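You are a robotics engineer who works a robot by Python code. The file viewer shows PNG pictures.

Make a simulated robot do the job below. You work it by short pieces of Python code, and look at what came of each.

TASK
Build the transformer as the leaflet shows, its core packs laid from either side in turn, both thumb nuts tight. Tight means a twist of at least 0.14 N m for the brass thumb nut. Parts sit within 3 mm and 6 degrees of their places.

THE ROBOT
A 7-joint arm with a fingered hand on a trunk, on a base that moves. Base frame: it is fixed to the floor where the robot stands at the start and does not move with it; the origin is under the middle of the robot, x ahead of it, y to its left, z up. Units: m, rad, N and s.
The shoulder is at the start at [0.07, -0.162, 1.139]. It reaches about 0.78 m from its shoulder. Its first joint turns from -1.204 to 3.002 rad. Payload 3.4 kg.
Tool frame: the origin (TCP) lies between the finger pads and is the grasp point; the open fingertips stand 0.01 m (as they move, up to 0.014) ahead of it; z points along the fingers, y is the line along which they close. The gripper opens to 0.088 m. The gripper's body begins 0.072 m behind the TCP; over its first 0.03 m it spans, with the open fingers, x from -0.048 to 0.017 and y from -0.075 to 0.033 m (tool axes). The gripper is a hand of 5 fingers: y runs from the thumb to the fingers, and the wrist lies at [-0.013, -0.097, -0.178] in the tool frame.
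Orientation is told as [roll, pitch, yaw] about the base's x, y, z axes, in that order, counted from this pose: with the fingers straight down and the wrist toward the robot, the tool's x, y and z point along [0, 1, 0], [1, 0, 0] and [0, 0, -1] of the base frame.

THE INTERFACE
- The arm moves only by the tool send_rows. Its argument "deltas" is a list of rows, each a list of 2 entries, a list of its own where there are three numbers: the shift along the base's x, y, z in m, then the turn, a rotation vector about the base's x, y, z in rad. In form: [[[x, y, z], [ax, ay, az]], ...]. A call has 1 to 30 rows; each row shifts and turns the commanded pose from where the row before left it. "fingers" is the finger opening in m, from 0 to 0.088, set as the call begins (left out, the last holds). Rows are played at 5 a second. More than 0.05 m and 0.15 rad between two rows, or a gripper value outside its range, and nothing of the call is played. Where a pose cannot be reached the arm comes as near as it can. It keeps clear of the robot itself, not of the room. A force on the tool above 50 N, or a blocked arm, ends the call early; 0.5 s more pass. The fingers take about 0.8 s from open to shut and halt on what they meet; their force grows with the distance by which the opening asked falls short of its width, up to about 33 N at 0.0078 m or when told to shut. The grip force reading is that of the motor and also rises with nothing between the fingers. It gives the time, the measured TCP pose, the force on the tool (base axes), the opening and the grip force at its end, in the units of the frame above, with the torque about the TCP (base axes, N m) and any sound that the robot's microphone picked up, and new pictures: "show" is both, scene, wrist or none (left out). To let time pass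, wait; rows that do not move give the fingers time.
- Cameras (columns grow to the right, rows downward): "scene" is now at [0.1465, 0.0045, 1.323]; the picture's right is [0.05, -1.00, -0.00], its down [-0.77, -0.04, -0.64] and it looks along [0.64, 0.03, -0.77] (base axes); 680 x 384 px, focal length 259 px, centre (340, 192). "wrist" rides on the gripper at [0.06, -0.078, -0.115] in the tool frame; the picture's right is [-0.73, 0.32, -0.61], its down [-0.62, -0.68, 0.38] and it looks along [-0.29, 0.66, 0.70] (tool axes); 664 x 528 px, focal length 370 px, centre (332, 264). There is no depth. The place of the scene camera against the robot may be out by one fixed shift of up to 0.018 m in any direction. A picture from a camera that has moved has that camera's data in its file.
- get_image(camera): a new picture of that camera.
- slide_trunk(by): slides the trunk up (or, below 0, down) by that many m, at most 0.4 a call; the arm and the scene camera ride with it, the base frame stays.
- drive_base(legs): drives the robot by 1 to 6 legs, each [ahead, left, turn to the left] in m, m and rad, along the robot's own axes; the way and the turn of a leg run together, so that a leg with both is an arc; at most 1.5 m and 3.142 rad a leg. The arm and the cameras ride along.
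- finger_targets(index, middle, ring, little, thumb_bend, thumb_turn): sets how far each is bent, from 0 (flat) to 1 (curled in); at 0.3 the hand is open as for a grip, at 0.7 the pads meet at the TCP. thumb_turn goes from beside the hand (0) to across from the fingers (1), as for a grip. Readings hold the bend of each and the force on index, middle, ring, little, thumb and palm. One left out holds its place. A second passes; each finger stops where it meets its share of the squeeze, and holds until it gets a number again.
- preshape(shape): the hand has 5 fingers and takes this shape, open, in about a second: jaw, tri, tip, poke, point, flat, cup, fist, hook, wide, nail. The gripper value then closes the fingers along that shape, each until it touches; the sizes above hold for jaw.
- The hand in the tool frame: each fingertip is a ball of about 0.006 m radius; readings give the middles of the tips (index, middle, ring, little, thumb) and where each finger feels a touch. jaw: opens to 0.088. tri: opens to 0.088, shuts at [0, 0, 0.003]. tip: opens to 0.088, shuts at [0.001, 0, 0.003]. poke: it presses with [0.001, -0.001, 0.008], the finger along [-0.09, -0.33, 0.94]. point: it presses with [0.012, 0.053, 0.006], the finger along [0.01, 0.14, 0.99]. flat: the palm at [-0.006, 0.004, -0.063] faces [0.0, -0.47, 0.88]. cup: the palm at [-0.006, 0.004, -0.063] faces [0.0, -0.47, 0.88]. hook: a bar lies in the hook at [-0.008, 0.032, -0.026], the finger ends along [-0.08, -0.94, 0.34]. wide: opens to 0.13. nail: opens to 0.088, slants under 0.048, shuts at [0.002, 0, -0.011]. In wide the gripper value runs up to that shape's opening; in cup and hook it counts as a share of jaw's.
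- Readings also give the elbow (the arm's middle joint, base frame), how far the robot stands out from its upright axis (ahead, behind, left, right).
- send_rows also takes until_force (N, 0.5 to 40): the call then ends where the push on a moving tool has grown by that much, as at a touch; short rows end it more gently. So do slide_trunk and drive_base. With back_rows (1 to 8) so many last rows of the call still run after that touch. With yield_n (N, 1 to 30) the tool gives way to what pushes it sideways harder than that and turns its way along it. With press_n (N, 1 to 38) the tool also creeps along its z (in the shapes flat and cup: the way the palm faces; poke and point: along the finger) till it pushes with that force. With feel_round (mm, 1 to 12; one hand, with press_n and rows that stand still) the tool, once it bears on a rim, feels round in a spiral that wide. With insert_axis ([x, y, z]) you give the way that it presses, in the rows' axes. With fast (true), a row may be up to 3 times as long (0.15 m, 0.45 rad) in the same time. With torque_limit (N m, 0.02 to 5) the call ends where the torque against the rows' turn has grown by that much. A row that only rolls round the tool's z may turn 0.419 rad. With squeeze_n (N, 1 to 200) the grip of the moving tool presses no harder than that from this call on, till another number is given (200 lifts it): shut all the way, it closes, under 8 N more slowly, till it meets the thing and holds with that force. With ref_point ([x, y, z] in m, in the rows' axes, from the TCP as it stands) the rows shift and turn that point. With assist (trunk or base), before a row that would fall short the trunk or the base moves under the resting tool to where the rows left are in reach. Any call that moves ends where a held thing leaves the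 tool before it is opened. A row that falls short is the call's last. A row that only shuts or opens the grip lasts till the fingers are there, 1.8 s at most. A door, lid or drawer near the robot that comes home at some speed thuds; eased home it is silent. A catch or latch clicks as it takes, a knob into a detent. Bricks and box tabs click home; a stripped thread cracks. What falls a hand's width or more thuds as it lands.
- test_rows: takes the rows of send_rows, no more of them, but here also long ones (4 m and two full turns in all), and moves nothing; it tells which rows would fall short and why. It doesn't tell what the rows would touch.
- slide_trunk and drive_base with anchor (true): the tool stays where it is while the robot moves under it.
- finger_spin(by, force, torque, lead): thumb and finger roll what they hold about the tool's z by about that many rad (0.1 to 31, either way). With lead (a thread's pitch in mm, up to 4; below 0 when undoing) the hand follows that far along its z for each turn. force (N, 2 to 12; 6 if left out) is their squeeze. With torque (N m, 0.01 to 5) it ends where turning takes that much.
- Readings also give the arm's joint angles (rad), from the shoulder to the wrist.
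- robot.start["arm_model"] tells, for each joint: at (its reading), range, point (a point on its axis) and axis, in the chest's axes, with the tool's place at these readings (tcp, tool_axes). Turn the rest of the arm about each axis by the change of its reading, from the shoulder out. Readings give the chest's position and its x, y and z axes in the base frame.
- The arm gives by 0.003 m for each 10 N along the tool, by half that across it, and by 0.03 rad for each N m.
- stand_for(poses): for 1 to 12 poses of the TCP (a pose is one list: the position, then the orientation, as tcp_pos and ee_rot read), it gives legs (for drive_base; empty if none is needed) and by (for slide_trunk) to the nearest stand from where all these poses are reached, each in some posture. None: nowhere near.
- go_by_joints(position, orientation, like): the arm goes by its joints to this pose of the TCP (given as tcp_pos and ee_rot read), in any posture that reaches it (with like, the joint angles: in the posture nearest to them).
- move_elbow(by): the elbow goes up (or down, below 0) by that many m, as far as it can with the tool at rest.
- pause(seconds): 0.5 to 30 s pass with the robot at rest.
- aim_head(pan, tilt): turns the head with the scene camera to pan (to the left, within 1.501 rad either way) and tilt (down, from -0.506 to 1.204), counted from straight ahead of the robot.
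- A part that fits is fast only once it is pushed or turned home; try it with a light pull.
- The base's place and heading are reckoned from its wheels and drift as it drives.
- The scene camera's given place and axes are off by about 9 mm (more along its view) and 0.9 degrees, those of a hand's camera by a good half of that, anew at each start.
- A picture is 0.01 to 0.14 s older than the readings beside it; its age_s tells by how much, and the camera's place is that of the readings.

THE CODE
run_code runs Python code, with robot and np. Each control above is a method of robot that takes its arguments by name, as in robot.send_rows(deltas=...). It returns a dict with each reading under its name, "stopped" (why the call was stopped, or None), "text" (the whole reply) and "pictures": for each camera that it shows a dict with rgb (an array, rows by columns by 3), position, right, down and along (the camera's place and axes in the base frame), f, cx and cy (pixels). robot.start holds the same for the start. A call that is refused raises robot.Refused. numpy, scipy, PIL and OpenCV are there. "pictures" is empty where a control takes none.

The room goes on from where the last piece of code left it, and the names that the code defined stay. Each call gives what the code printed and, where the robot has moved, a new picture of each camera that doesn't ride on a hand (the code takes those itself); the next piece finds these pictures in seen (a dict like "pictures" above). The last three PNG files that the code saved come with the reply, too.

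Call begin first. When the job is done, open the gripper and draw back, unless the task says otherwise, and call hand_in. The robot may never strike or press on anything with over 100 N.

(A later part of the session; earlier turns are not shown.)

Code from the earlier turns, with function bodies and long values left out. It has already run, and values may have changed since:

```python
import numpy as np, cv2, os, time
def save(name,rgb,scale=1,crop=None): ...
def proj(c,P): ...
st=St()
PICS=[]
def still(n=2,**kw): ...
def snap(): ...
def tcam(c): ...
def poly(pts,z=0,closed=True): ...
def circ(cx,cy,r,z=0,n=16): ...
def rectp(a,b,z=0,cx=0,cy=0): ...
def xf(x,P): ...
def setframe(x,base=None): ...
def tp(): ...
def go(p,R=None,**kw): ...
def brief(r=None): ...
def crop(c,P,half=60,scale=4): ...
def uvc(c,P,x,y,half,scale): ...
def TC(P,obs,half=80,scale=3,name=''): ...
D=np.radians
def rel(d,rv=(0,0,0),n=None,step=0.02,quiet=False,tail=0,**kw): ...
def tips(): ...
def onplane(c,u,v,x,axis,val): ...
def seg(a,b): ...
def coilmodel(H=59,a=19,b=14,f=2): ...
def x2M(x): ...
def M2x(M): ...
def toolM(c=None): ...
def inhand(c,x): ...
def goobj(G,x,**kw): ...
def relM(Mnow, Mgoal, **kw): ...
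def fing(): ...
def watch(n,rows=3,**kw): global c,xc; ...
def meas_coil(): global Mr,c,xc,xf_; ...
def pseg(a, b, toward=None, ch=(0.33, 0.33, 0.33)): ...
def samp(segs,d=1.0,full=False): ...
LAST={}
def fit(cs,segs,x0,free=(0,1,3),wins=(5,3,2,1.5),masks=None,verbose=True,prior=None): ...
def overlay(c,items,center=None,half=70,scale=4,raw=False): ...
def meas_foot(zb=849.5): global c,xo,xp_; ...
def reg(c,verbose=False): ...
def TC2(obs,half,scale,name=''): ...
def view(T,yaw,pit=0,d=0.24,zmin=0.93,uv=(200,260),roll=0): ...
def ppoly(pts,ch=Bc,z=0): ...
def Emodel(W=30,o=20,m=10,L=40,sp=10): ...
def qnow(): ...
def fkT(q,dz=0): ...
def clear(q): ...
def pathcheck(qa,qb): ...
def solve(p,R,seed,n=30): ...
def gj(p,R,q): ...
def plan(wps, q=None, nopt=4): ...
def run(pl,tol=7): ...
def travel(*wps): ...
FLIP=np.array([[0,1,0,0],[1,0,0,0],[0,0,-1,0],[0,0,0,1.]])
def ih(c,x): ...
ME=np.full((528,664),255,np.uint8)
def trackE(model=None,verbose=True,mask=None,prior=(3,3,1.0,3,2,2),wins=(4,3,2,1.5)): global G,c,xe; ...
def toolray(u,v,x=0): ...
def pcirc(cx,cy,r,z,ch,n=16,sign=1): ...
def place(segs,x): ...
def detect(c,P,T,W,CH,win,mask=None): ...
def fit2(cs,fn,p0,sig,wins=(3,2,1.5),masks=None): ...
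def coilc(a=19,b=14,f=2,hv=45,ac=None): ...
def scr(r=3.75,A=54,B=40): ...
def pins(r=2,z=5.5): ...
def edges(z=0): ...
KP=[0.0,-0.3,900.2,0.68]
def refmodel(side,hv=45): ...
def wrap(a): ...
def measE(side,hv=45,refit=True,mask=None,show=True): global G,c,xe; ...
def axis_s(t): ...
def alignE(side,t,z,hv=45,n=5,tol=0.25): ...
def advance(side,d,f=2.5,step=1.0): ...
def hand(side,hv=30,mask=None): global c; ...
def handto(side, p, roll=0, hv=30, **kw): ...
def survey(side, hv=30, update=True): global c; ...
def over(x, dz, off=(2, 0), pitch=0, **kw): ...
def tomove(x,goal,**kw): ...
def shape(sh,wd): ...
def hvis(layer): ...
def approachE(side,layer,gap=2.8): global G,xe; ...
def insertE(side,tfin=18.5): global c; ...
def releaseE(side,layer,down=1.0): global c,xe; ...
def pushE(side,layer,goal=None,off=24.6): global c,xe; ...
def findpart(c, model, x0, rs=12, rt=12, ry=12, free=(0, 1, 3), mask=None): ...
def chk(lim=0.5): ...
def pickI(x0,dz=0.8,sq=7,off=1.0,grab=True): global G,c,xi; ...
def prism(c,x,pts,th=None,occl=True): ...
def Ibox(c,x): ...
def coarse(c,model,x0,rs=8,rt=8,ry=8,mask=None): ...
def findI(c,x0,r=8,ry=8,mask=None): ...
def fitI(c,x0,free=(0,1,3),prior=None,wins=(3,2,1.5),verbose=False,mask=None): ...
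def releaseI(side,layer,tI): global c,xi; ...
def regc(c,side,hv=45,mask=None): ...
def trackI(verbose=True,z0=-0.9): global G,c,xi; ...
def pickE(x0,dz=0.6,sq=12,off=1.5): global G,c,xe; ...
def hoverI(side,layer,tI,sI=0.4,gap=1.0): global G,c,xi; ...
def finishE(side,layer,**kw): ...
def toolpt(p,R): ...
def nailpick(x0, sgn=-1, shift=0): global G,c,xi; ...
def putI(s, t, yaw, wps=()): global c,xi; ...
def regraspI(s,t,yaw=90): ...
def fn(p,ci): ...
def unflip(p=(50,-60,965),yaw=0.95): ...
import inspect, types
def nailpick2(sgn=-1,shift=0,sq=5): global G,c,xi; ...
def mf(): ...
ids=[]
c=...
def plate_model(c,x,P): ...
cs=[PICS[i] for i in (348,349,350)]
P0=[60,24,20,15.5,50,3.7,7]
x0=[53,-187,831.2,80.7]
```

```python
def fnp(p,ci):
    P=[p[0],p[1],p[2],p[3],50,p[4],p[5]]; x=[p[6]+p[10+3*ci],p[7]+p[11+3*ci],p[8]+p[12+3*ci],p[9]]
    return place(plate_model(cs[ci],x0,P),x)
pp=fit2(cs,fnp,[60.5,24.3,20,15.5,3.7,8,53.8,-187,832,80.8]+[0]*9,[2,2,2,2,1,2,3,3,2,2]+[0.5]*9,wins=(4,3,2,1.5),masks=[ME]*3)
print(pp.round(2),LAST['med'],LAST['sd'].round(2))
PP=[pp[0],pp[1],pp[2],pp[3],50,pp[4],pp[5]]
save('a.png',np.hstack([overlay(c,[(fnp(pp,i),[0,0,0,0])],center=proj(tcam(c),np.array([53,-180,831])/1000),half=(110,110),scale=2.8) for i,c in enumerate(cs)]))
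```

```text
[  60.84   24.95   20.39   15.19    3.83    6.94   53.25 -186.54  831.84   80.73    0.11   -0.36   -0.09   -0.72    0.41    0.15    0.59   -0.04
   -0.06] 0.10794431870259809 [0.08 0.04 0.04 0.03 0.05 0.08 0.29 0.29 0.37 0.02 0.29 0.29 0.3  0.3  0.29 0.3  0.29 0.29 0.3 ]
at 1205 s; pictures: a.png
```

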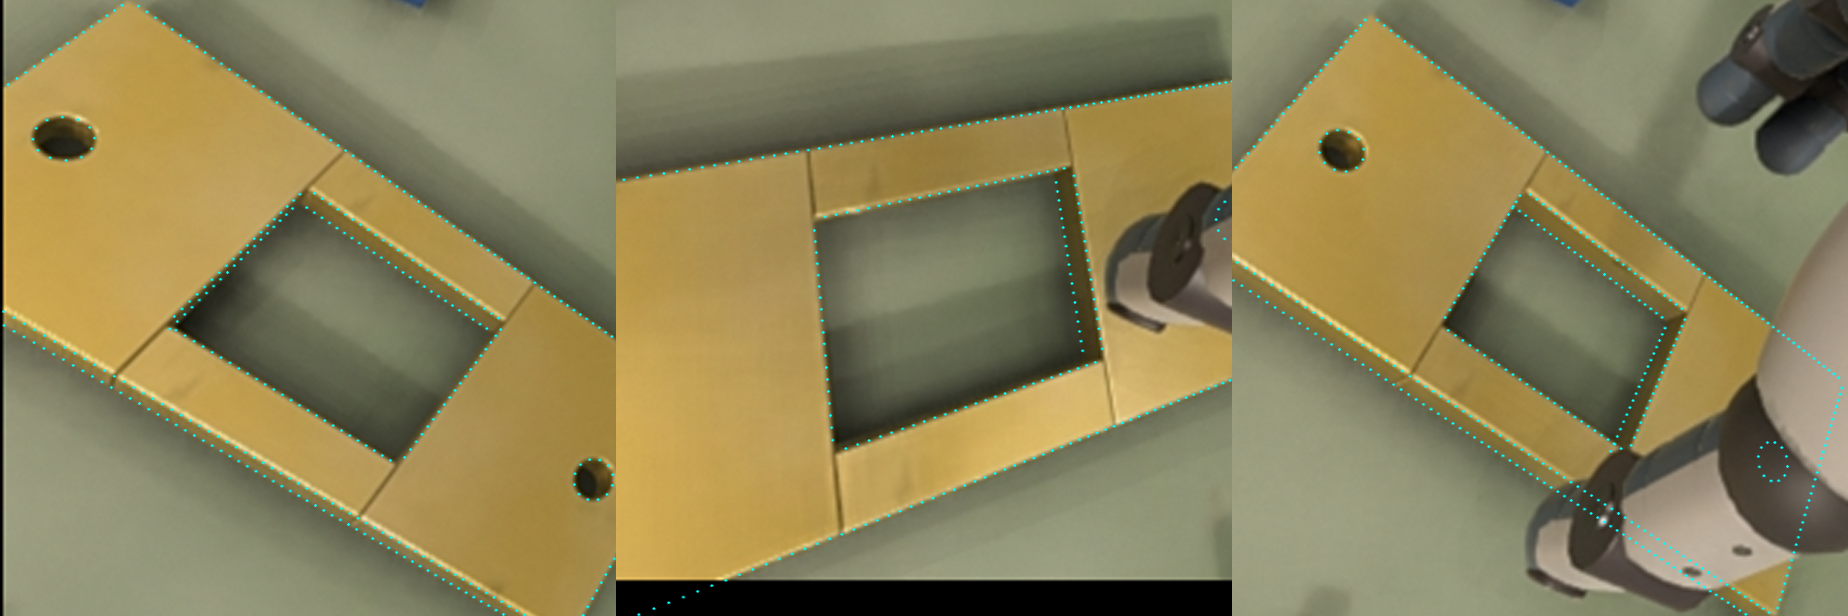

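```python
PP=[60.9,25,20.4,15.3,50,3.8,7.5]
def fitP(c,x0,free=(0,1,3),prior=None,wins=(3,2,1.5),verbose=True,mask=None):
    x0=np.r_[x0,[0]*(6-len(x0))]
    return fit([c],plate_model(c,x0,PP),x0,free=free,masks=[ME if mask is None else mask],prior=prior,wins=wins,verbose=verbose)
still(3,fingers=0.063)
c=snap(); xq=fitP(c,[53.3,-186.5,832,80.73])
def overP(x,z,off=1.0,**kw): return relM(toolM(c),x2M([x[0],x[1],z,x[3]-90])@x2M([off,0,0,0])@FLIP,**kw)
overP(xq,845,until_force=3,step=0.005,tail=1)
c=snap(); xq=fitP(c,xq,(0,1,2,3),(2,2,0.5,2,1,1)); print(ih(c,xq))
overP(xq,837,until_force=2.5,step=0.002,tail=1)
c=snap(); xq=fitP(c,xq,(0,1,2,3),(2,2,0.5,2,1,1)); print(ih(c,xq))
r=rel([0,0,-6],n=8,until_force=2.5); print(tips().round(1))
c=snap(); xq=fitP(c,xq,(0,1,2,3),(2,2,0.5,2,1,1)); print(ih(c,xq)); fing()
save('o.png',overlay(c,[(plate_model(c,xq,PP),xq)],center=(250,300),half=(170,150),scale=3))
```

```text
fit [  53.86 -186.63  832.     80.71    0.      0.  ] med 0.17 inl 0.68
p [  55.6 -187.4  845.7] e [ 0.1 -0.1 -9.1] F [ 0.   0.1 -0.1] M [-0.01 -0.01 -0.01] w 0.0645 g 0.1 ff [0.1, 0.0, 0.1, 0.0, 0.0, 0.0] 
fit [  54.16 -187.02  831.57   80.69    0.      0.  ] med 0.14 inl 0.67
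[ -1.36  -0.33 -13.53  89.79   0.18   0.11]
p [  54.  -186.4  837.1] e [-0.3 -0.1 -9.2] F [ 0.8 -0.3 -0.3] M [-0.   -0.03  0.01] w 0.0645 g 0.1 ff [0.0, 0.0, 0.0, 0.0, 0.1, 0.0] 
fit [  54.1  -186.65  831.69   80.74    0.      0.  ] med 0.14 inl 0.63
[-0.26  0.71 -5.8  89.91  0.08 -0.34]
p [  55.7 -187.   833.6] e [-0.3 -0.3 -9.2] F [-1.8  0.2  1.9] M [-0.03 -0.1   0.  ] w 0.0644 g 0.0 ff [0.1, 2.4, 0.0, 0.1, 0.0, 0.0] stopped in row 8: the force on the tool changed by as much as was asked; the commanded pose now lies on the row's line, as far along as the tool got
[[  93.9 -186.2  829.9]
 [  90.8 -201.3  830.3]
 [  46.  -206.3  880.1]
 [  43.3 -215.7  885.6]
 [  18.2 -181.1  830.8]]
fit [  54.72 -186.46  831.77   80.7     0.      0.  ] med 0.13 inl 0.62
[-1.07  0.85 -2.34 89.91  0.26 -0.36]
tips [[6.9, 37.6, 3.8], [-8.5, 36.9, 3.5], [-0.2, -38.0, 2.6]] touch [None, [-7.9, 36.9, 9.9], None, None, None] bend [0.41, 0.42, 0.95, 0.96, 0.4, 0.99]
at 1211 s; pictures: scene, o.png
```

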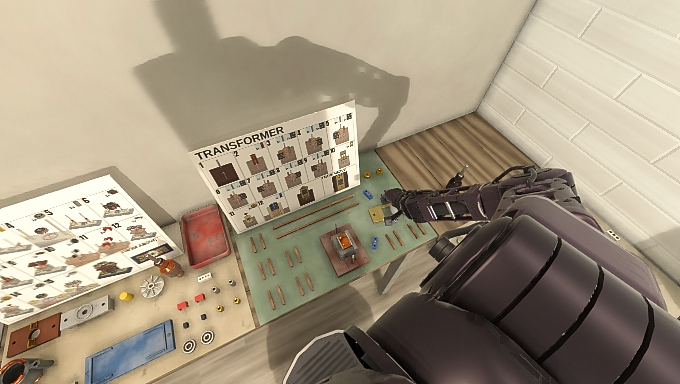

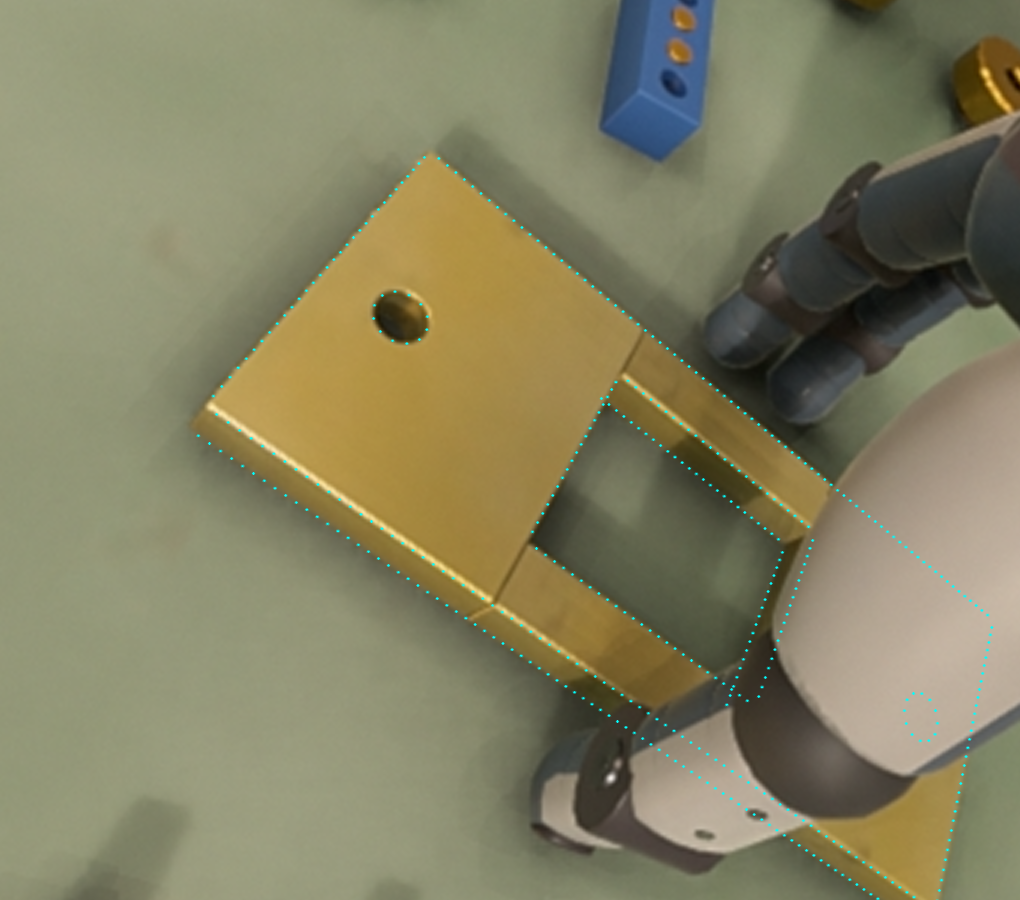

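```python
rel([0,0,1.2],n=1,quiet=True); rel([0.2,1.2,0],n=1,tail=1,quiet=True); rel([0,0,-3],n=4,until_force=2.5)
still(6,fingers=0.0,squeeze_n=12,press_n=4); brief(); fing()
c=snap(); xq=fitP(c,xq,(0,1,2,3),(2,2,0.5,2,1,1)); print(ih(c,xq)); G=inhand(c,xq)
rel([0,0,5],n=4,tail=4); fing(); print(mf())
c=snap(); xq=fitP(c,M2x(toolM(c)@G),range(6),(2,2,1.5,2,2,2),wins=(6,4,3,2,1.5)); print(ih(c,xq))
save('o.png',overlay(c,[(plate_model(c,xq,PP),xq)],center=(250,300),half=(170,150),scale=3))
```

```text
p [  54.5 -187.3  834.1] e [-0.3 -0.1 -9.3] F [-0.3 -0.2  1.7] M [-0.01 -0.08 -0.02] w 0.0643 g 0.0 ff [0.0, 1.4, 0.0, 0.0, 0.1, 0.0] stopped in row 4: the force on the tool changed by as much as was asked; the commanded pose now lies on the row's line, as far along as the tool got
p [  55.4 -185.5  834. ] e [-0.3 -0.1 -9.3] F [0.1 0.3 4. ] M [ 0.02 -0.05  0.04] w 0.0441 g 12.1 ff [7.3, 6.3, 0.1, 0.0, 11.9, 0.1] 
tips [[7.1, 27.3, 2.3], [-7.5, 26.2, 3.1], [0.0, -31.4, 2.7]] touch [[8.3, 24.9, 6.2], [-8.1, 23.6, 3.8], None, None, [0.0, -26.7, 2.9]] bend [0.51, 0.51, 1.0, 1.0, 0.49, 1.0]
fit [  54.06 -185.47  832.29   80.76    0.      0.  ] med 0.17 inl 0.59
[-1.49 -0.45 -2.34 89.97  0.13 -0.29]
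p [  55.3 -187.   837.1] e [-0.3  0.1 -9.3] F [ 0.3  0.7 -3.3] M [0.01 0.01 0.01] w 0.0437 g 12.1 ff [5.7, 5.8, 0.0, 0.0, 11.3, 0.0] 
tips [[7.6, 26.8, 4.6], [-7.5, 26.2, 3.1], [-0.8, -29.8, 3.0]] touch [[6.4, 23.6, 2.9], [-7.4, 24.7, 2.9], None, None, [-0.3, -26.2, 2.6]] bend [0.51, 0.51, 1.0, 1.0, 0.5, 1.0]
[-0.0286 -0.0564 -2.93  ]
fit [  53.96 -186.8   833.3    80.67   -0.02    0.49] med 0.13 inl 0.61
[-1.25 -0.36 -2.94 89.9   0.04  0.16]
at 1217 s; pictures: scene, o.png
```

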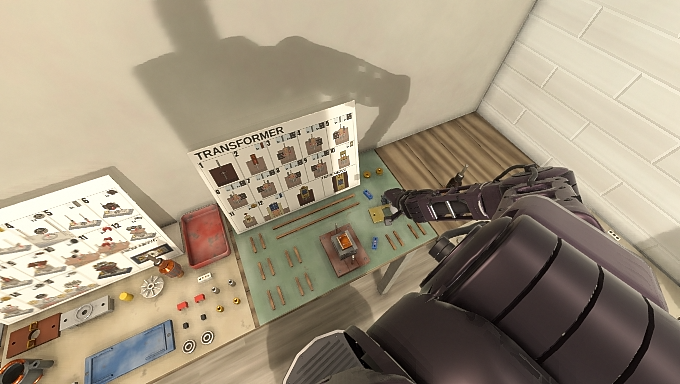

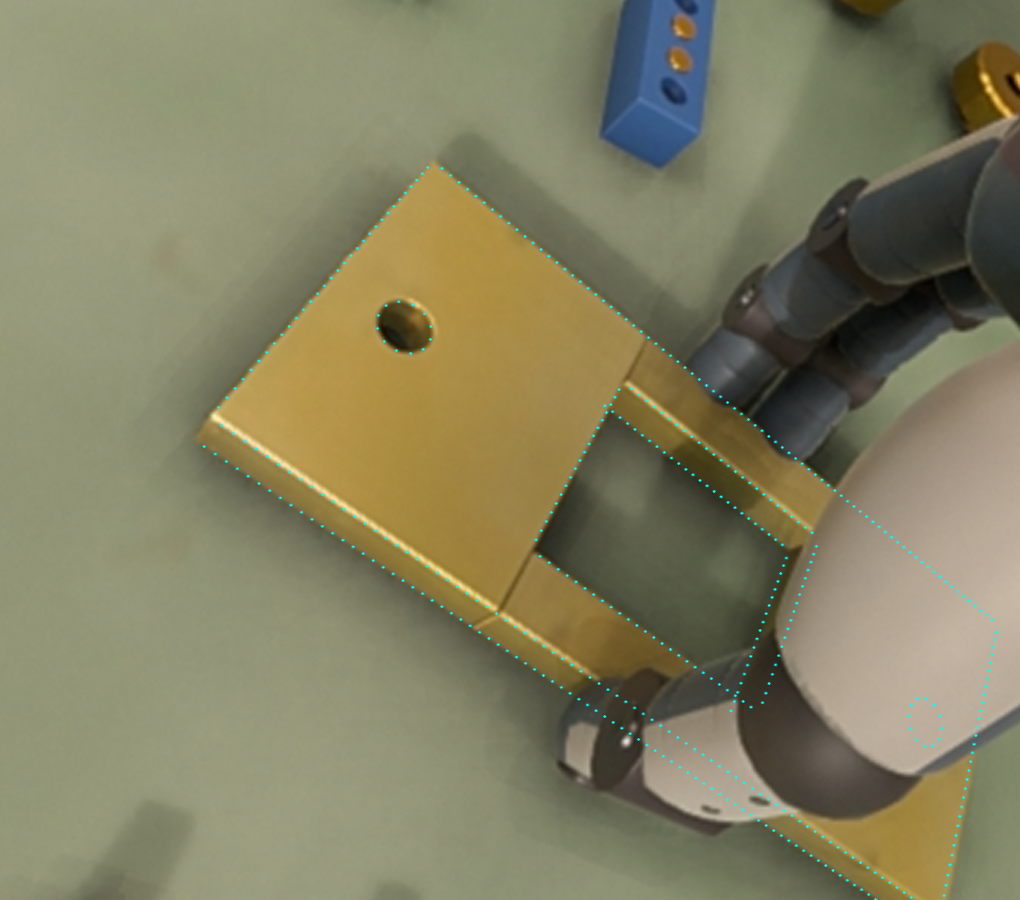

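```python
rel([0,0,10],n=4,tail=1)
c=snap(); xq=fitP(c,M2x(toolM(c)@FLIP@x2M([-1.25,-0.36,-2.94,89.9,0,0])),range(6),(2,2,1.5,2,2,2),wins=(6,4,3,2,1.5)); print(ih(c,xq))
assert xq[2]>841.5 and abs(xq[5])<2
r=relM(x2M(xq),x2M([-36,-188.5,xq[2]+0.5,90,xq[4],xq[5]]),step=0.012,tail=1)
r=rel([0,0,-9],n=9,until_force=3.2); fing()
c=snap(); xq=fitP(c,[-36,-188.5,839,90],wins=(6,4,3,2,1.5)); print(ih(c,xq))
save('o.png',overlay(c,[(plate_model(c,xq,PP),xq)],center=(250,300),half=(170,150),scale=3))
```

```text
p [  55.1 -186.9  845.7] e [-0.3 -0.1 -9.2] F [ 0.2  0.1 -2.8] M [ 0.02 -0.01 -0.02] w 0.0437 g 11.8 ff [5.6, 5.7, 0.0, 0.1, 11.4, 0.1] 
fit [  53.86 -187.54  843.29   80.68    0.21    0.29] med 0.09 inl 0.62
[-1.44 -0.38 -2.75 89.92  0.28 -0.09]
p [ -35.1 -186.3  848.1] e [-0.2 -0.2  0. ] F [ 0.2  0.1 -2.5] M [-0.01  0.    0.  ] w 0.0437 g 11.7 ff [5.7, 5.7, 0.1, 0.1, 11.4, 0.0] 
p [ -35. -187.  841.] e [-0.2 -0.2  0. ] F [-0.   1.1 -1.9] M [ 0.01 -0.05  0.02] w 0.0432 g 12.2 ff [5.7, 5.8, 0.1, 0.1, 11.6, 0.1] stopped in row 9: the force on the tool changed by as much as was asked; the commanded pose now lies on the row's line, as far along as the tool got
tips [[7.6, 27.5, 3.9], [-8.4, 27.2, 3.3], [-0.8, -31.2, 1.7]] touch [[8.1, 23.4, 4.8], [-7.6, 23.9, 3.1], None, None, [-0.2, -27.1, 2.0]] bend [0.51, 0.51, 1.0, 1.0, 0.5, 1.0]
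fit [ -36.91 -188.    839.     90.12    0.      0.  ] med 0.14 inl 0.51
[-2.15 -0.3  -2.1  90.01  0.27 -0.19]
at 1223 s; pictures: scene, o.png
```

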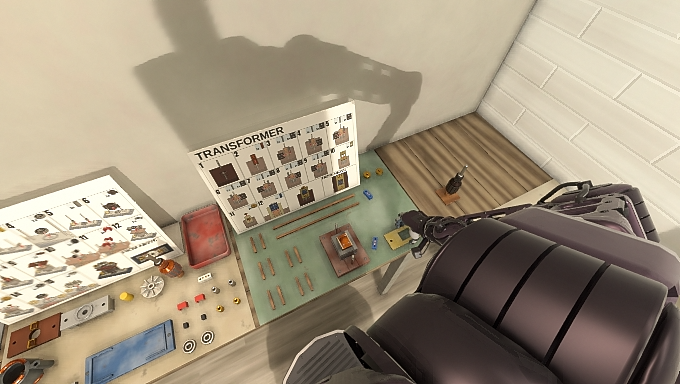

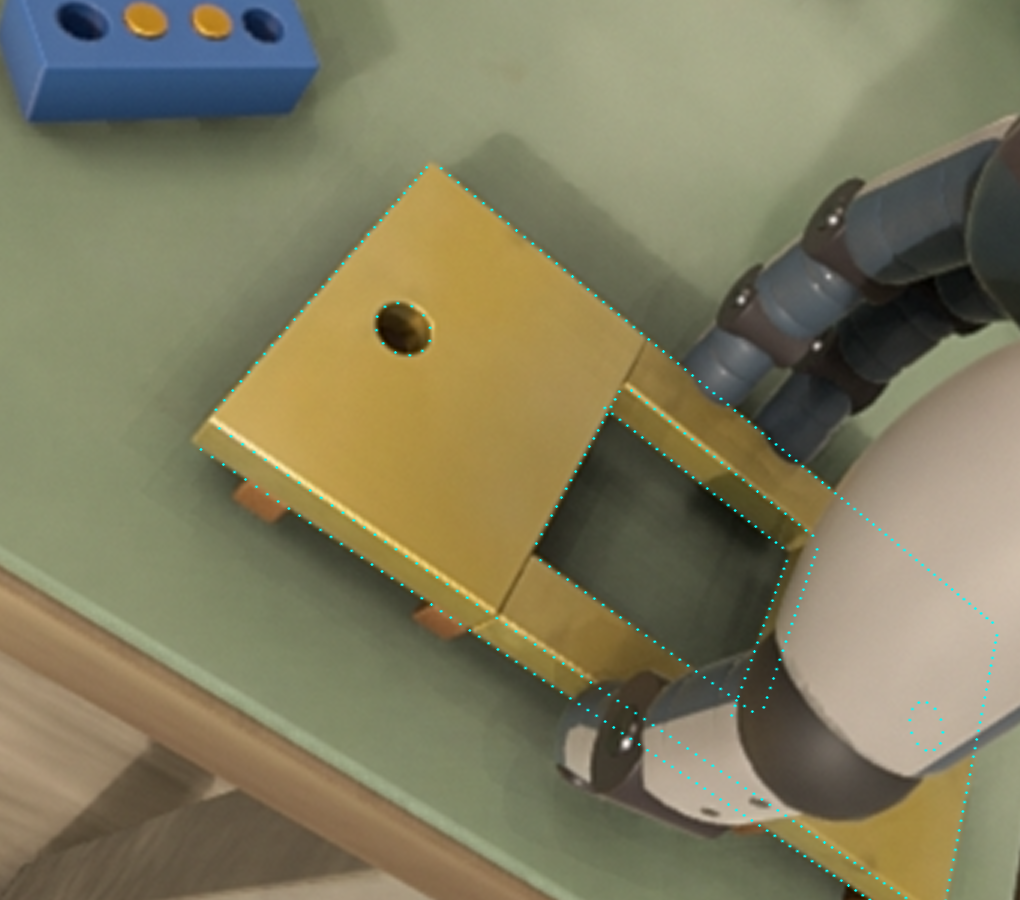

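```python
PP[6]=7.0
rel([0,0,-0.7],n=1,quiet=True)
still(5,fingers=0.060); brief()
for k in range(4):
    c=snap(); xq=fitP(c,[xq[0],xq[1],838.4,xq[3]],(0,1,2,3),(2,2,0.3,2,1,1)); e=ih(c,xq); print(e)
    if abs(e[1]+0.3)<0.4 and abs(e[2]+0.4)<0.4: break
    if k<3: relM(toolM(c),x2M([xq[0],xq[1],xq[2]+0.4,xq[3]-90])@x2M([1.0,0.3,0,0])@FLIP,tail=2,quiet=True)
still(1,fingers=0.0,squeeze_n=15); still(3); brief(); fing()
rel([0,0,8],n=4,tail=4); fing(); print(mf())
G=FLIP@x2M([-1.4,e[1],e[2],90,0,0])
def trackP(prior=(2,2,0.7,2,2,2),wins=(5,3,2,1.5)):
    global c,xq,G
    c=snap(); xq=fitP(c,M2x(toolM(c)@G),range(6),prior,wins=wins,verbose=False); G=inhand(c,xq); print(st.r['time'],'abs',xq.round(2),'in hand',ih(c,xq),round(LAST['inl'],2),st.r['grip_width'])
trackP(); still(10); trackP()
save('o.png',overlay(c,[(plate_model(c,xq,PP),xq)],center=(250,300),half=(170,150),scale=3))
```

```text
p [ -35.6 -185.8  839.5] e [-0.2 -0.2  0. ] F [ 0.2 -0.   0.5] M [-0.01  0.01  0.02] w 0.0613 g 0.1 ff [0.0, 0.1, 0.0, 0.1, 0.1, 0.0] 
fit [ -38.45 -186.79  839.     90.16    0.      0.  ] med 0.18 inl 0.55
[-1.97 -0.32 -1.16 90.07  0.17 -0.18]
fit [ -37.88 -187.61  838.54   90.11    0.      0.  ] med 0.16 inl 0.56
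[-0.93 -0.63 -0.48 90.05 -0.27  0.18]
p [ -36.8 -187.9  838.7] e [0.2 0.3 0.1] F [ 0.3 -0.   0.5] M [ 0.02 -0.01  0.04] w 0.0429 g 15.5 ff [7.3, 7.4, 0.1, 0.0, 14.1, 0.0] 
tips [[7.2, 27.3, 3.2], [-8.8, 26.9, 3.2], [0.9, -30.1, 2.4]] touch [[7.2, 23.6, 2.5], [-8.1, 23.0, 3.2], None, None, [0.6, -26.4, 2.6]] bend [0.51, 0.51, 1.0, 1.0, 0.51, 1.0]
p [ -36.9 -187.7  847.3] e [0.2 0.3 0. ] F [ 0.7  0.4 -2.9] M [-0.02  0.04  0.  ] w 0.0418 g 15.1 ff [7.1, 7.7, 0.1, 0.1, 14.8, 0.1] 
tips [[7.2, 27.3, 3.2], [-8.8, 26.9, 3.2], [0.9, -30.1, 2.4]] touch [[6.7, 23.3, 3.1], [-8.4, 24.3, 2.6], None, None, [0.0, -26.8, 2.5]] bend [0.51, 0.51, 1.0, 1.0, 0.55, 1.0]
[ 0.0967  0.107  -2.53  ]
1229.9 abs [ -38.2  -187.81  846.67   90.3     0.59   -0.2 ] in hand [-1.88 -0.41 -0.35 90.16  0.3   0.01] 0.59 0.0418
1232.0 abs [ -38.35 -187.64  846.37   89.72    0.53    1.15] in hand [-2.03 -0.24 -0.6  89.58  0.24  1.37] 0.6 0.0419
at 1232 s; pictures: scene, o.png
```

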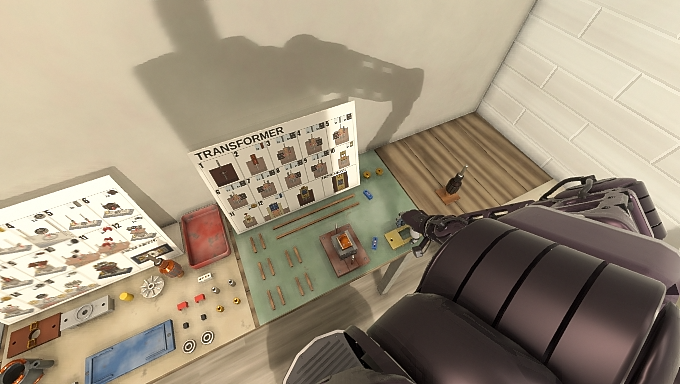

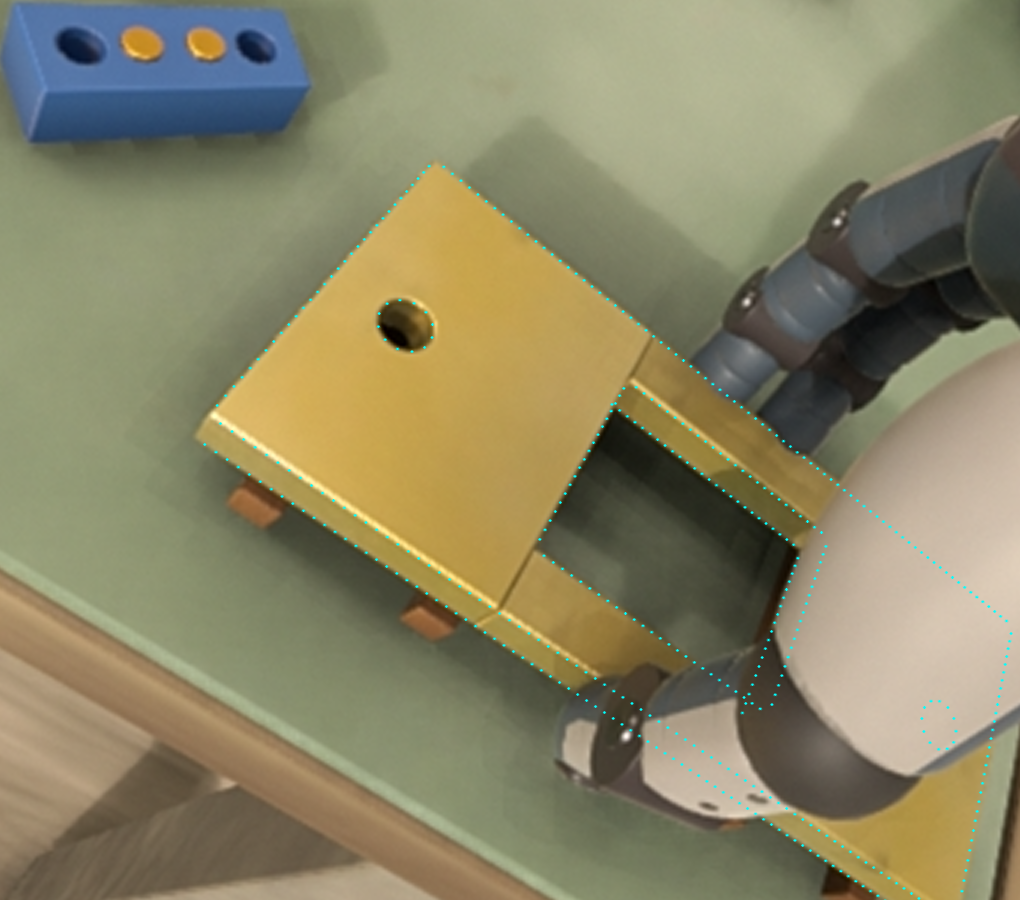

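```python
for k in range(3): still(5); trackP()
still(3,squeeze_n=11.5); print('sq 11.5')
for k in range(5): still(5); trackP()
fing()
```

```text
1233.1 abs [ -38.33 -187.64  846.33   89.69    0.49    1.2 ] in hand [-2.01 -0.24 -0.64 89.54  0.21  1.42] 0.6 0.0419
1234.2 abs [ -38.13 -188.22  846.42   90.87    0.76    1.17] in hand [-1.81 -0.83 -0.55 90.73  0.48  1.4 ] 0.6 0.0418
1235.3 abs [ -38.34 -188.11  846.32   90.96    0.72    0.69] in hand [-2.02 -0.71 -0.65 90.82  0.44  0.91] 0.6 0.0414
sq 11.5
1237.3 abs [ -38.38 -187.41  846.33   89.68    0.91   -0.45] in hand [-2.06 -0.01 -0.64 89.54  0.63 -0.23] 0.6 0.0428
1238.4 abs [ -38.61 -187.75  846.13   90.29    0.47   -0.18] in hand [-2.29 -0.36 -0.85 90.15  0.19  0.04] 0.6 0.0435
1239.5 abs [ -38.59 -187.76  846.07   90.28    0.43   -0.17] in hand [-2.27 -0.36 -0.9  90.14  0.15  0.05] 0.6 0.0435
1240.6 abs [ -38.58 -187.76  846.07   90.29    0.43   -0.19] in hand [-2.26 -0.36 -0.9  90.15  0.14  0.03] 0.6 0.0435
1241.9 abs [ -38.57 -187.77  846.07   90.37    0.45   -0.17] in hand [-2.25 -0.37 -0.91 90.23  0.16  0.05] 0.6 0.0435
tips [[6.9, 26.6, 4.3], [-6.9, 27.4, 2.6], [0.5, -31.7, 3.3]] touch [[6.2, 22.6, 4.1], [-7.1, 23.0, 3.1], None, None, [-0.2, -27.2, 3.2]] bend [0.51, 0.51, 1.0, 1.0, 0.49, 1.0]
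at 1242 s; pictures: scene
```

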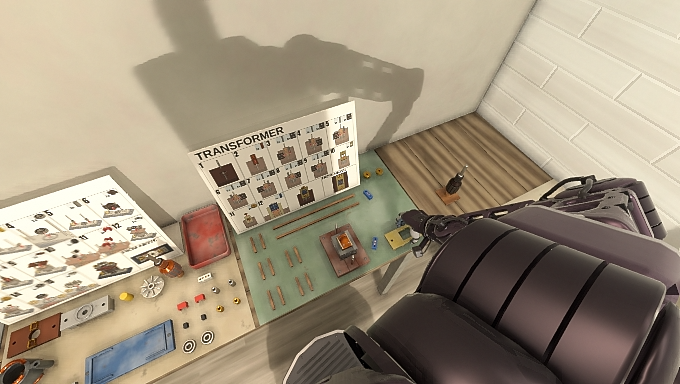

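```python
wps=(([-36,-188,935],0),([0,-60,950],0),([0,50,950],0.3),([0,50,950],D(90)),([0,2,940],D(90)),([0,2,922],D(90)),([0,2,897],D(90)))
pl=plan(wps)
for a,q,ok,e in pl:
    print(a.round(1),q.round(2),ok,np.round(clear(q)),'*' if e else '')
```

```text
[ -36.7 -187.8  869.2    0.     0. ] [-0.43  1.28 -0.77  1.6  -0.77 -0.44  2.31] True [166. 855.] 
[ -36.4 -187.8  891.2    0.     0. ] [-0.42  1.37 -0.82  1.69 -0.74 -0.5   2.36] True [171. 877.] 
[ -36.2 -187.9  913.1    0.     0. ] [-0.35  1.47 -0.94  1.78 -0.73 -0.55  2.41] True [176. 899.] 
[ -36. -188.  935.    0.    0.] [-0.14  1.55 -1.17  1.86 -0.72 -0.59  2.45] True [182. 921.] *
[ -30.  -166.7  937.5    0.     0. ] [-0.12  1.53 -1.16  1.92 -0.6  -0.62  2.31] True [174. 923.] 
[ -24.  -145.3  940.     0.     0. ] [-0.09  1.51 -1.14  1.97 -0.48 -0.66  2.18] True [169. 926.] 
[ -18.  -124.   942.5    0.     0. ] [-0.06  1.48 -1.12  2.01 -0.38 -0.7   2.06] True [163. 928.] 
[ -12.  -102.7  945.     0.     0. ] [-0.02  1.44 -1.11  2.05 -0.3  -0.76  1.96] True [158. 931.] 
[ -6.  -81.3 947.5   0.    0. ] [-0.09  1.39 -0.99  2.09 -0.21 -0.81  1.83] True [153. 933.] 
[  0. -60. 950.   0.   0.] [-0.14  1.32 -0.87  2.11 -0.13 -0.87  1.7 ] True [148. 936.] *
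[  0.  -38.  950.    0.1   0. ] [-0.15  1.26 -0.82  2.13 -0.11 -0.89  1.58] True [148. 936.] 
[  0.  -16.  950.    0.1   0. ] [-0.11  1.21 -0.85  2.14 -0.09 -0.91  1.5 ] True [148. 936.] 
[  0.    6.  950.    0.2   0. ] [-0.1   1.15 -0.81  2.15 -0.06 -0.93  1.38] True [149. 936.] 
[  0.   28.  950.    0.2   0. ] [-0.06  1.1  -0.85  2.16 -0.04 -0.95  1.29] True [150. 936.] 
[  0.   50.  950.    0.3   0. ] [-0.01  1.06 -0.88  2.16 -0.02 -0.96  1.22] True [151. 936.] *
[  0.   50.  950.    0.4   0. ] [ 0.11  1.12 -1.02  2.15 -0.   -0.86  1.2 ] True [153. 936.] 
[  0.   50.  950.    0.5   0. ] [ 0.19  1.16 -1.11  2.13  0.03 -0.76  1.14] True [156. 936.] 
[  0.   50.  950.    0.6   0. ] [ 0.23  1.19 -1.15  2.1   0.09 -0.66  1.02] True [159. 936.] 
[  0.   50.  950.    0.8   0. ] [ 0.3   1.21 -1.21  2.08  0.18 -0.56  0.89] True [157. 936.] 
[  0.   50.  950.    0.9   0. ] [ 0.38  1.23 -1.29  2.05  0.29 -0.47  0.73] True [157. 936.] 
[  0.  50. 950.   1.   0.] [ 0.41  1.23 -1.3   2.01  0.49 -0.41  0.46] True [157. 936.] 
[  0.   50.  950.    1.1   0. ] [ 0.47  1.23 -1.34  1.98  0.74 -0.36  0.15] True [157. 936.] 
[  0.   50.  950.    1.2   0. ] [ 0.54  1.23 -1.4   1.95  1.03 -0.35 -0.2 ] True [159. 936.] 
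[  0.   50.  950.    1.3   0. ] [ 0.57  1.22 -1.4   1.91  1.31 -0.38 -0.55] True [161. 936.] 
[  0.   50.  950.    1.5   0. ] [ 0.63  1.21 -1.44  1.87  1.52 -0.42 -0.82] True [164. 936.] 
[  0.   50.  950.    1.6   0. ] [ 0.65  1.19 -1.44  1.84  1.66 -0.5  -1.04] True [167. 936.] *
[  0.   26.  945.    1.6   0. ] [ 0.61  1.23 -1.42  1.79  1.8  -0.5  -1.21] True [166. 931.] 
[  0.    2.  940.    1.6   0. ] [ 0.52  1.25 -1.33  1.74  1.91 -0.53 -1.36] True [165. 926.] *
[  0.    2.  922.    1.6   0. ] [ 0.45  1.21 -1.27  1.68  1.91 -0.54 -1.41] True [160. 908.] *
[  0.    2.  897.    1.6   0. ] [ 0.38  1.14 -1.21  1.58  1.93 -0.55 -1.48] True [154. 883.] *
at 1242 s; pictures: none, as the robot has not moved
```

```python
travel(*wps[:5]); still(3); trackP(); fing(); print(c['i'])
POST=lambda r=2.9,z=911: pcirc(-50,0,r,z,(0.33,0.33,0.33),12)+pcirc(50,0,r,z,(0.33,0.33,0.33),12)
save('o.png',overlay(c,[(plate_model(c,xq,PP),xq),(POST()+place(scr(3.35),[0,0,849.5,0])+place(pins(2.1,5.1),KP),[0,0,0,0])],center=(220,300),half=(200,200),scale=2.6))
```

```text
p [ -0.2   3.  940.1] e [ 0.2 -0.1 89.7] F [-0.5 -0.4 -3.1] M [-0.05 -0.   -0.01] w 0.0433 g 11.9 ff [5.1, 6.4, 0.1, 0.0, 11.4, 0.0] 
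[ 0.532  1.264 -1.349  1.752  1.927 -0.525 -1.372]
1253.8 abs [  -0.58    1.72  938.13 -180.22    0.04    1.78] in hand [-1.5   0.05 -2.07 90.    0.19  1.98] 0.51 0.0433
tips [[7.3, 27.4, 4.1], [-6.9, 27.4, 2.6], [-0.2, -31.4, 3.6]] touch [[7.2, 22.9, 4.3], [-7.3, 22.9, 2.2], None, None, [0.0, -27.2, 3.2]] bend [0.51, 0.51, 1.0, 1.0, 0.49, 1.0]
371
at 1254 s; pictures: scene, o.png
```

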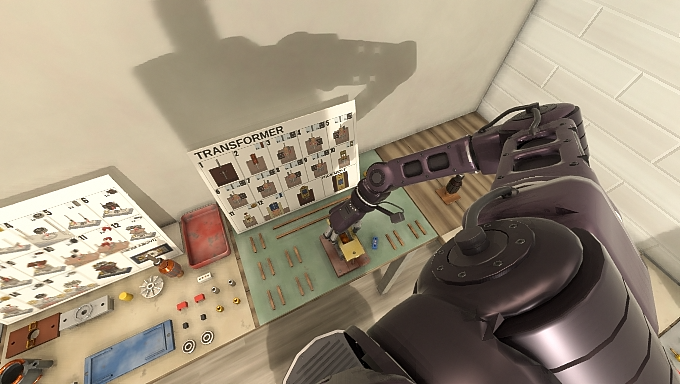

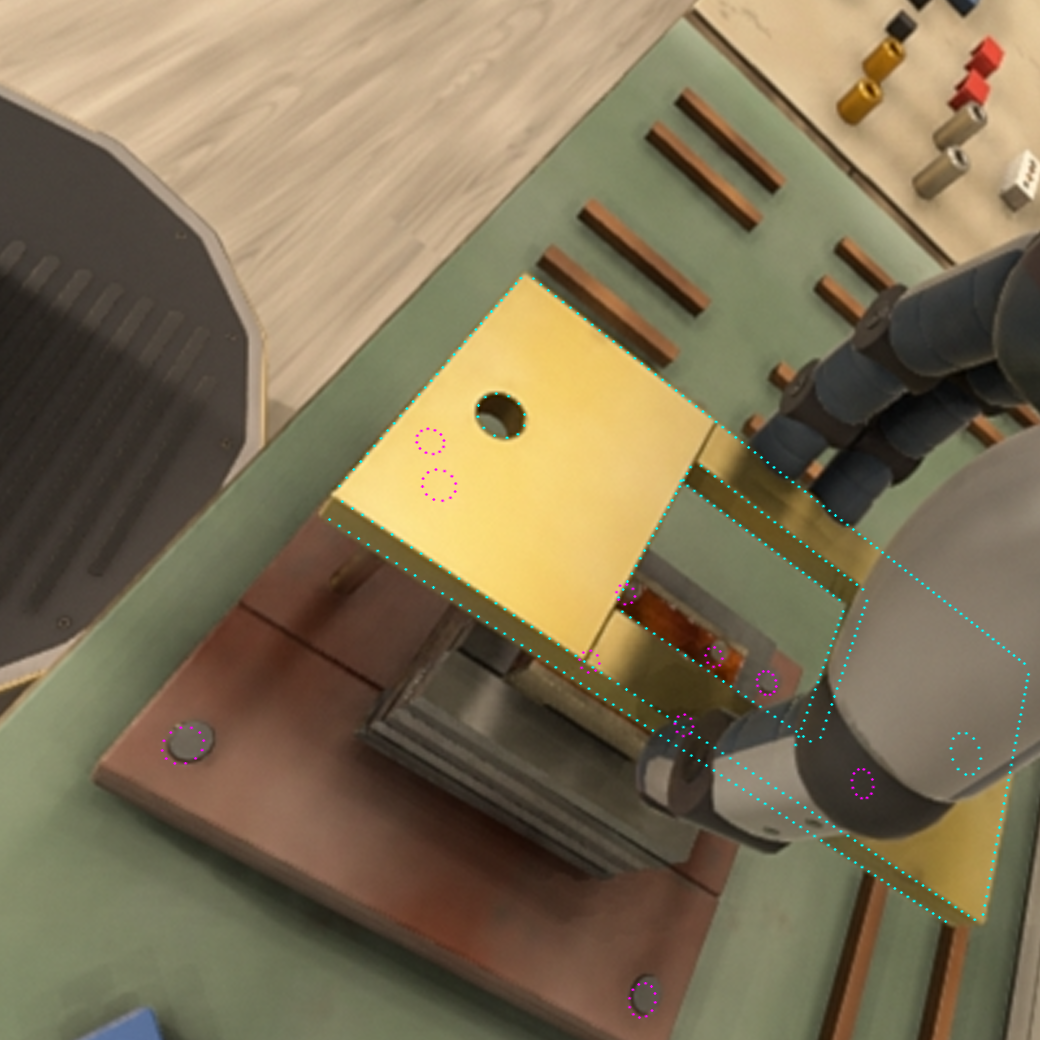

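```python
def plate_mask(c,x):
    T=tcam(c); m=ME.copy(); Lh,Wh,a,b=PP[:4]; th=PP[6]
    def pr(pts): return proj(T,xf(np.array(x),np.array(pts,float)))
    hull=cv2.convexHull(pr([(sx*Lh,sy*Wh,z) for sx in(-1,1) for sy in(-1,1) for z in(0,-th)]).astype(np.int32))
    occ=np.zeros_like(m); cv2.fillConvexPoly(occ,hull,255)
    w1=np.zeros_like(m);w2=np.zeros_like(m)
    cv2.fillConvexPoly(w1,pr([(-a,-b,0),(a,-b,0),(a,b,0),(-a,b,0)]).astype(np.int32),255); cv2.fillConvexPoly(w2,pr([(-a,-b,-th),(a,-b,-th),(a,b,-th),(-a,b,-th)]).astype(np.int32),255)
    occ[(w1>0)&(w2>0)]=0; occ=cv2.dilate(occ,np.ones((5,5),np.uint8)); m[occ>0]=0
    return m
def regP(c,xq,o=(0.5,0.7,0)):
    c.pop('T',None); m=plate_mask(c,xq); mod=place(scr(3.35),[0,0,849.5,0])+place(pins(2.1,5.1),KP)
    x=fit([c],mod,list(o)+[0],free=(0,1,2,3),wins=(5,4,2.5,1.5),verbose=False,masks=[m],prior=(1.5,1.5,0.6,0.25,1,1))
    Mi=np.linalg.inv(x2M(x)); T=tcam(c); A=Mi[:3,:3]
    T['position']=A@T['position']+Mi[:3,3]/1000
    for k in('right','down','along'): T[k]=A@T[k]
    c['reg']=x; c['TM']=Mi@toolM(c); print('reg',x[:4].round(2),round(LAST['med'],2),round(LAST['inl'],2))
    return mod
mod=regP(c,xq); xq=M2x(c['TM']@G); print(xq.round(2))
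ims=[]
for i in (370,371):
    ims.append(overlay(PICS[i],[],center=(260,310),half=(130,120),scale=3.3,raw=True))
    for x_ in range(0,858,66): cv2.line(ims[-1],(x_,0),(x_,800),(0,255,255),1)
    for y_ in range(0,800,66): cv2.line(ims[-1],(0,y_),(858,y_),(0,255,255),1)
save('a.png',np.hstack(ims))
save('o.png',overlay(c,[(plate_model(c,xq,PP),xq),(POST()+mod,[0,0,0,0])],center=(220,350),half=(180,160),scale=3))
```

```text
reg [0.57 1.43 0.13 0.07] 0.09 0.89
[ -1.15   0.29 938.   179.7    0.04   1.78]
at 1254 s; pictures: a.png, o.png
```

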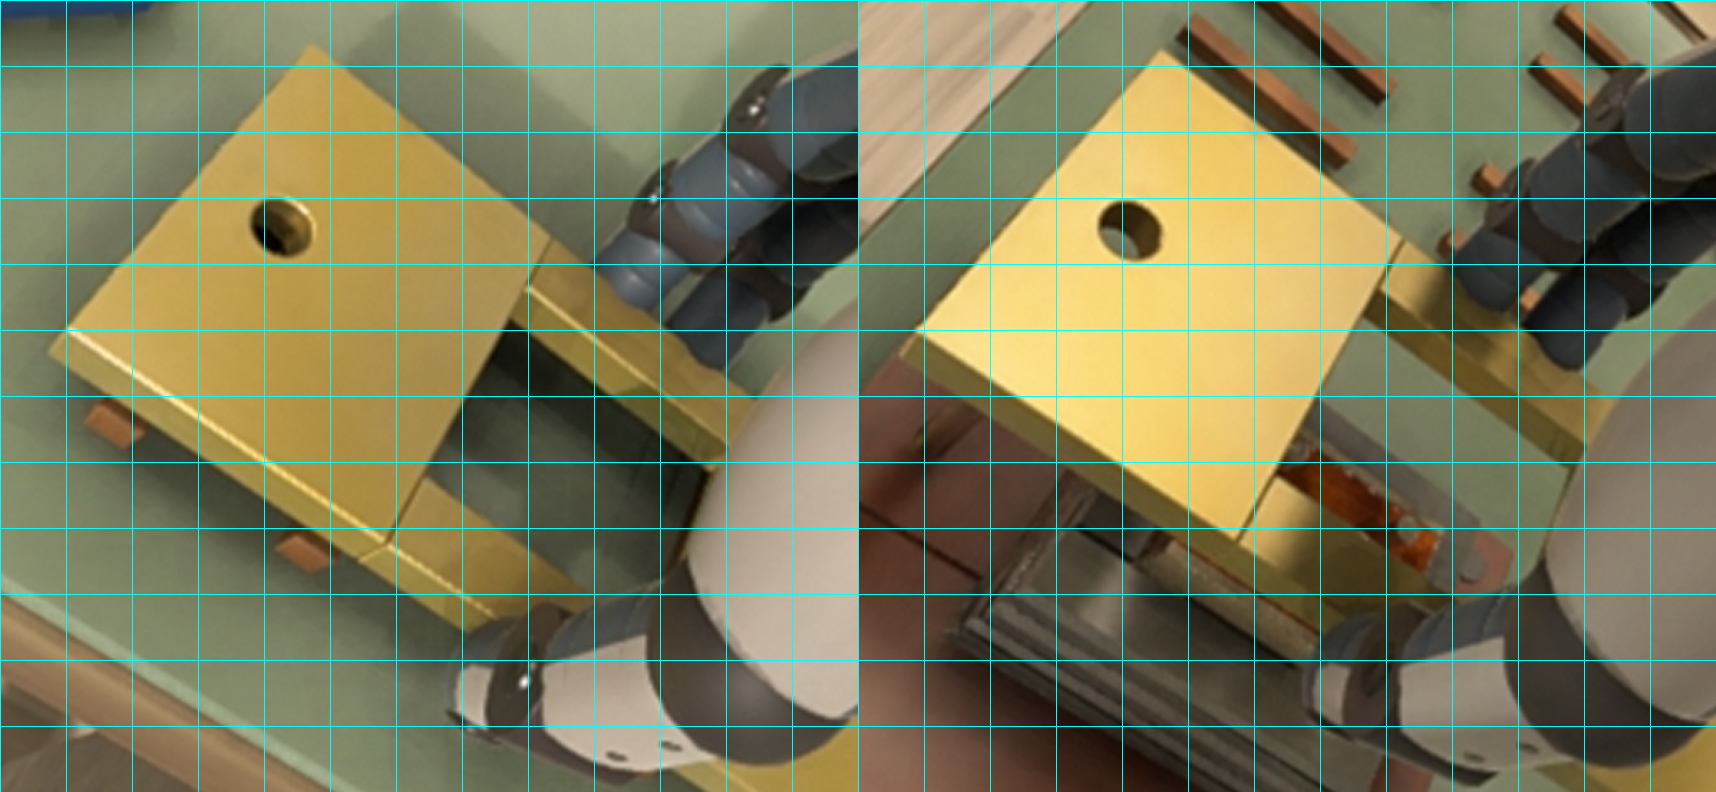

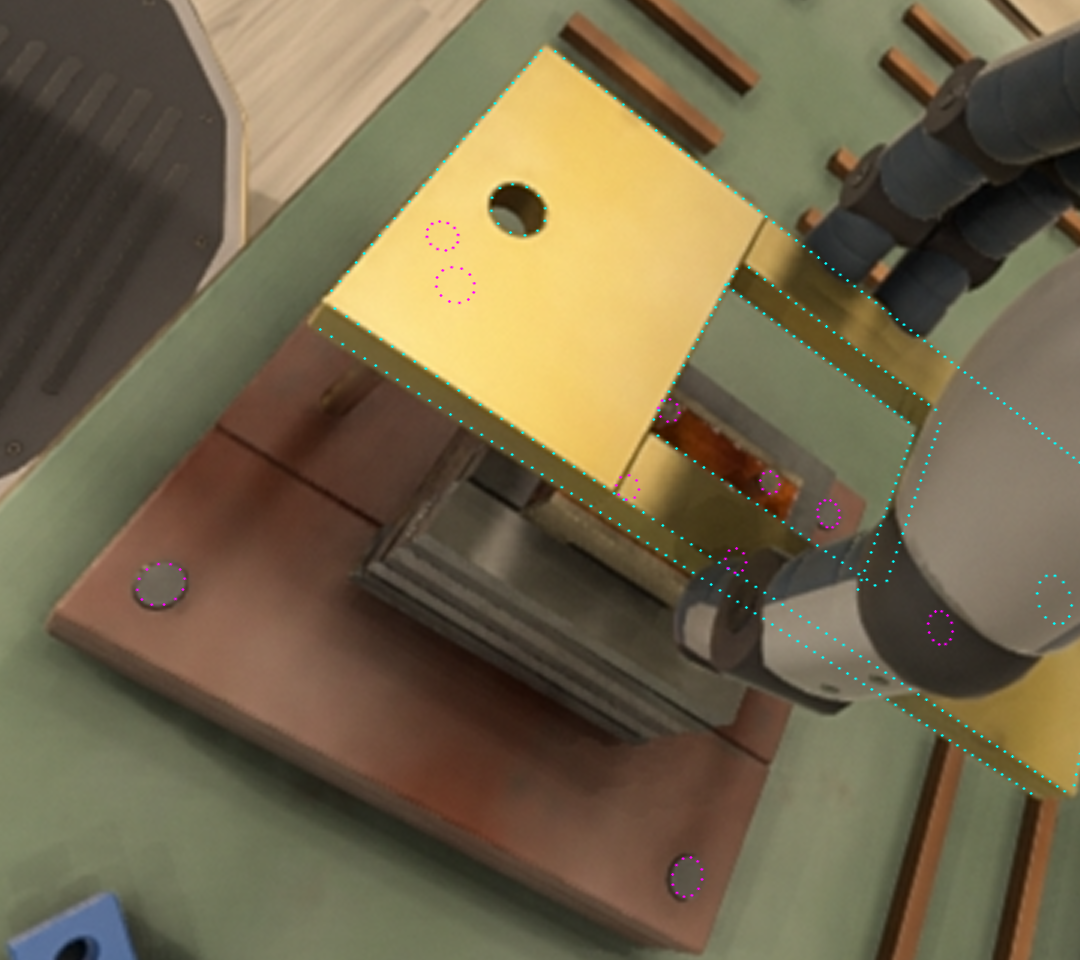

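```python
G=FLIP@x2M([-2.2,-0.36,-1.15,90.1,0.15,1.5])
def measP(show=True,snapit=True):
    global c,xq,G
    if snapit: c=snap()
    c.pop('T',None); g=M2x(FLIP@G); g[2]=GZ; x0=M2x(toolM(c)@FLIP@x2M(g))
    x=fitP(c,x0,(0,1,3,4,5),(1,1,0.3,1,0.7,2),wins=(4,3,2,1.5),verbose=False); G=inhand(c,x); inl=LAST['inl']; e=ih(c,x)
    mod=regP(c,x); xq=M2x(c['TM']@G)
    H=[(x2M(xq)@[sx*50,0,-7,1])[:3] for sx in(1,-1)]
    print('  in hand',e,round(inl,2),'abs',xq.round(2),'holes',np.round(H,2).tolist(),st.r['grip_width'])
    if show: save('o.png',overlay(c,[(plate_model(c,xq,PP),xq),(POST()+mod,[0,0,0,0])],center=(240,350),half=(180,160),scale=3))
GZ=-1.15
measP(snapit=False)
r=relM(x2M(xq),x2M([0.2,-0.2,921,180,0,0]),step=0.004,until_force=3,tail=2)
measP()
```

```text
reg [0.57 1.43 0.12 0.07] 0.09 0.89
  in hand [-2.03  0.03 -1.15 90.    0.68  2.03] 0.49 abs [ -1.13  -0.24 938.92 179.71   0.53   1.83] holes [[-50.88, -0.05, 930.33], [49.07, -0.56, 933.52]] 0.0433
p [  1.2   2.4 921.7] e [ 1.8 -0.7 90.4] F [-0.2 -0.6 -2.9] M [-0.03 -0.01  0.03] w 0.0433 g 11.1 ff [5.5, 6.2, 0.0, 0.1, 11.5, 0.0] 
reg [0.88 0.7  0.04 0.11] 0.08 0.85
  in hand [-2.15  0.48 -1.16 89.24  0.35  2.23] 0.5 abs [ -0.24  -0.22 920.45 179.52  -0.35   0.33] holes [[-50.2, 0.25, 913.16], [49.8, -0.6, 913.74]] 0.0433
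at 1255 s; pictures: scene, o.png
```

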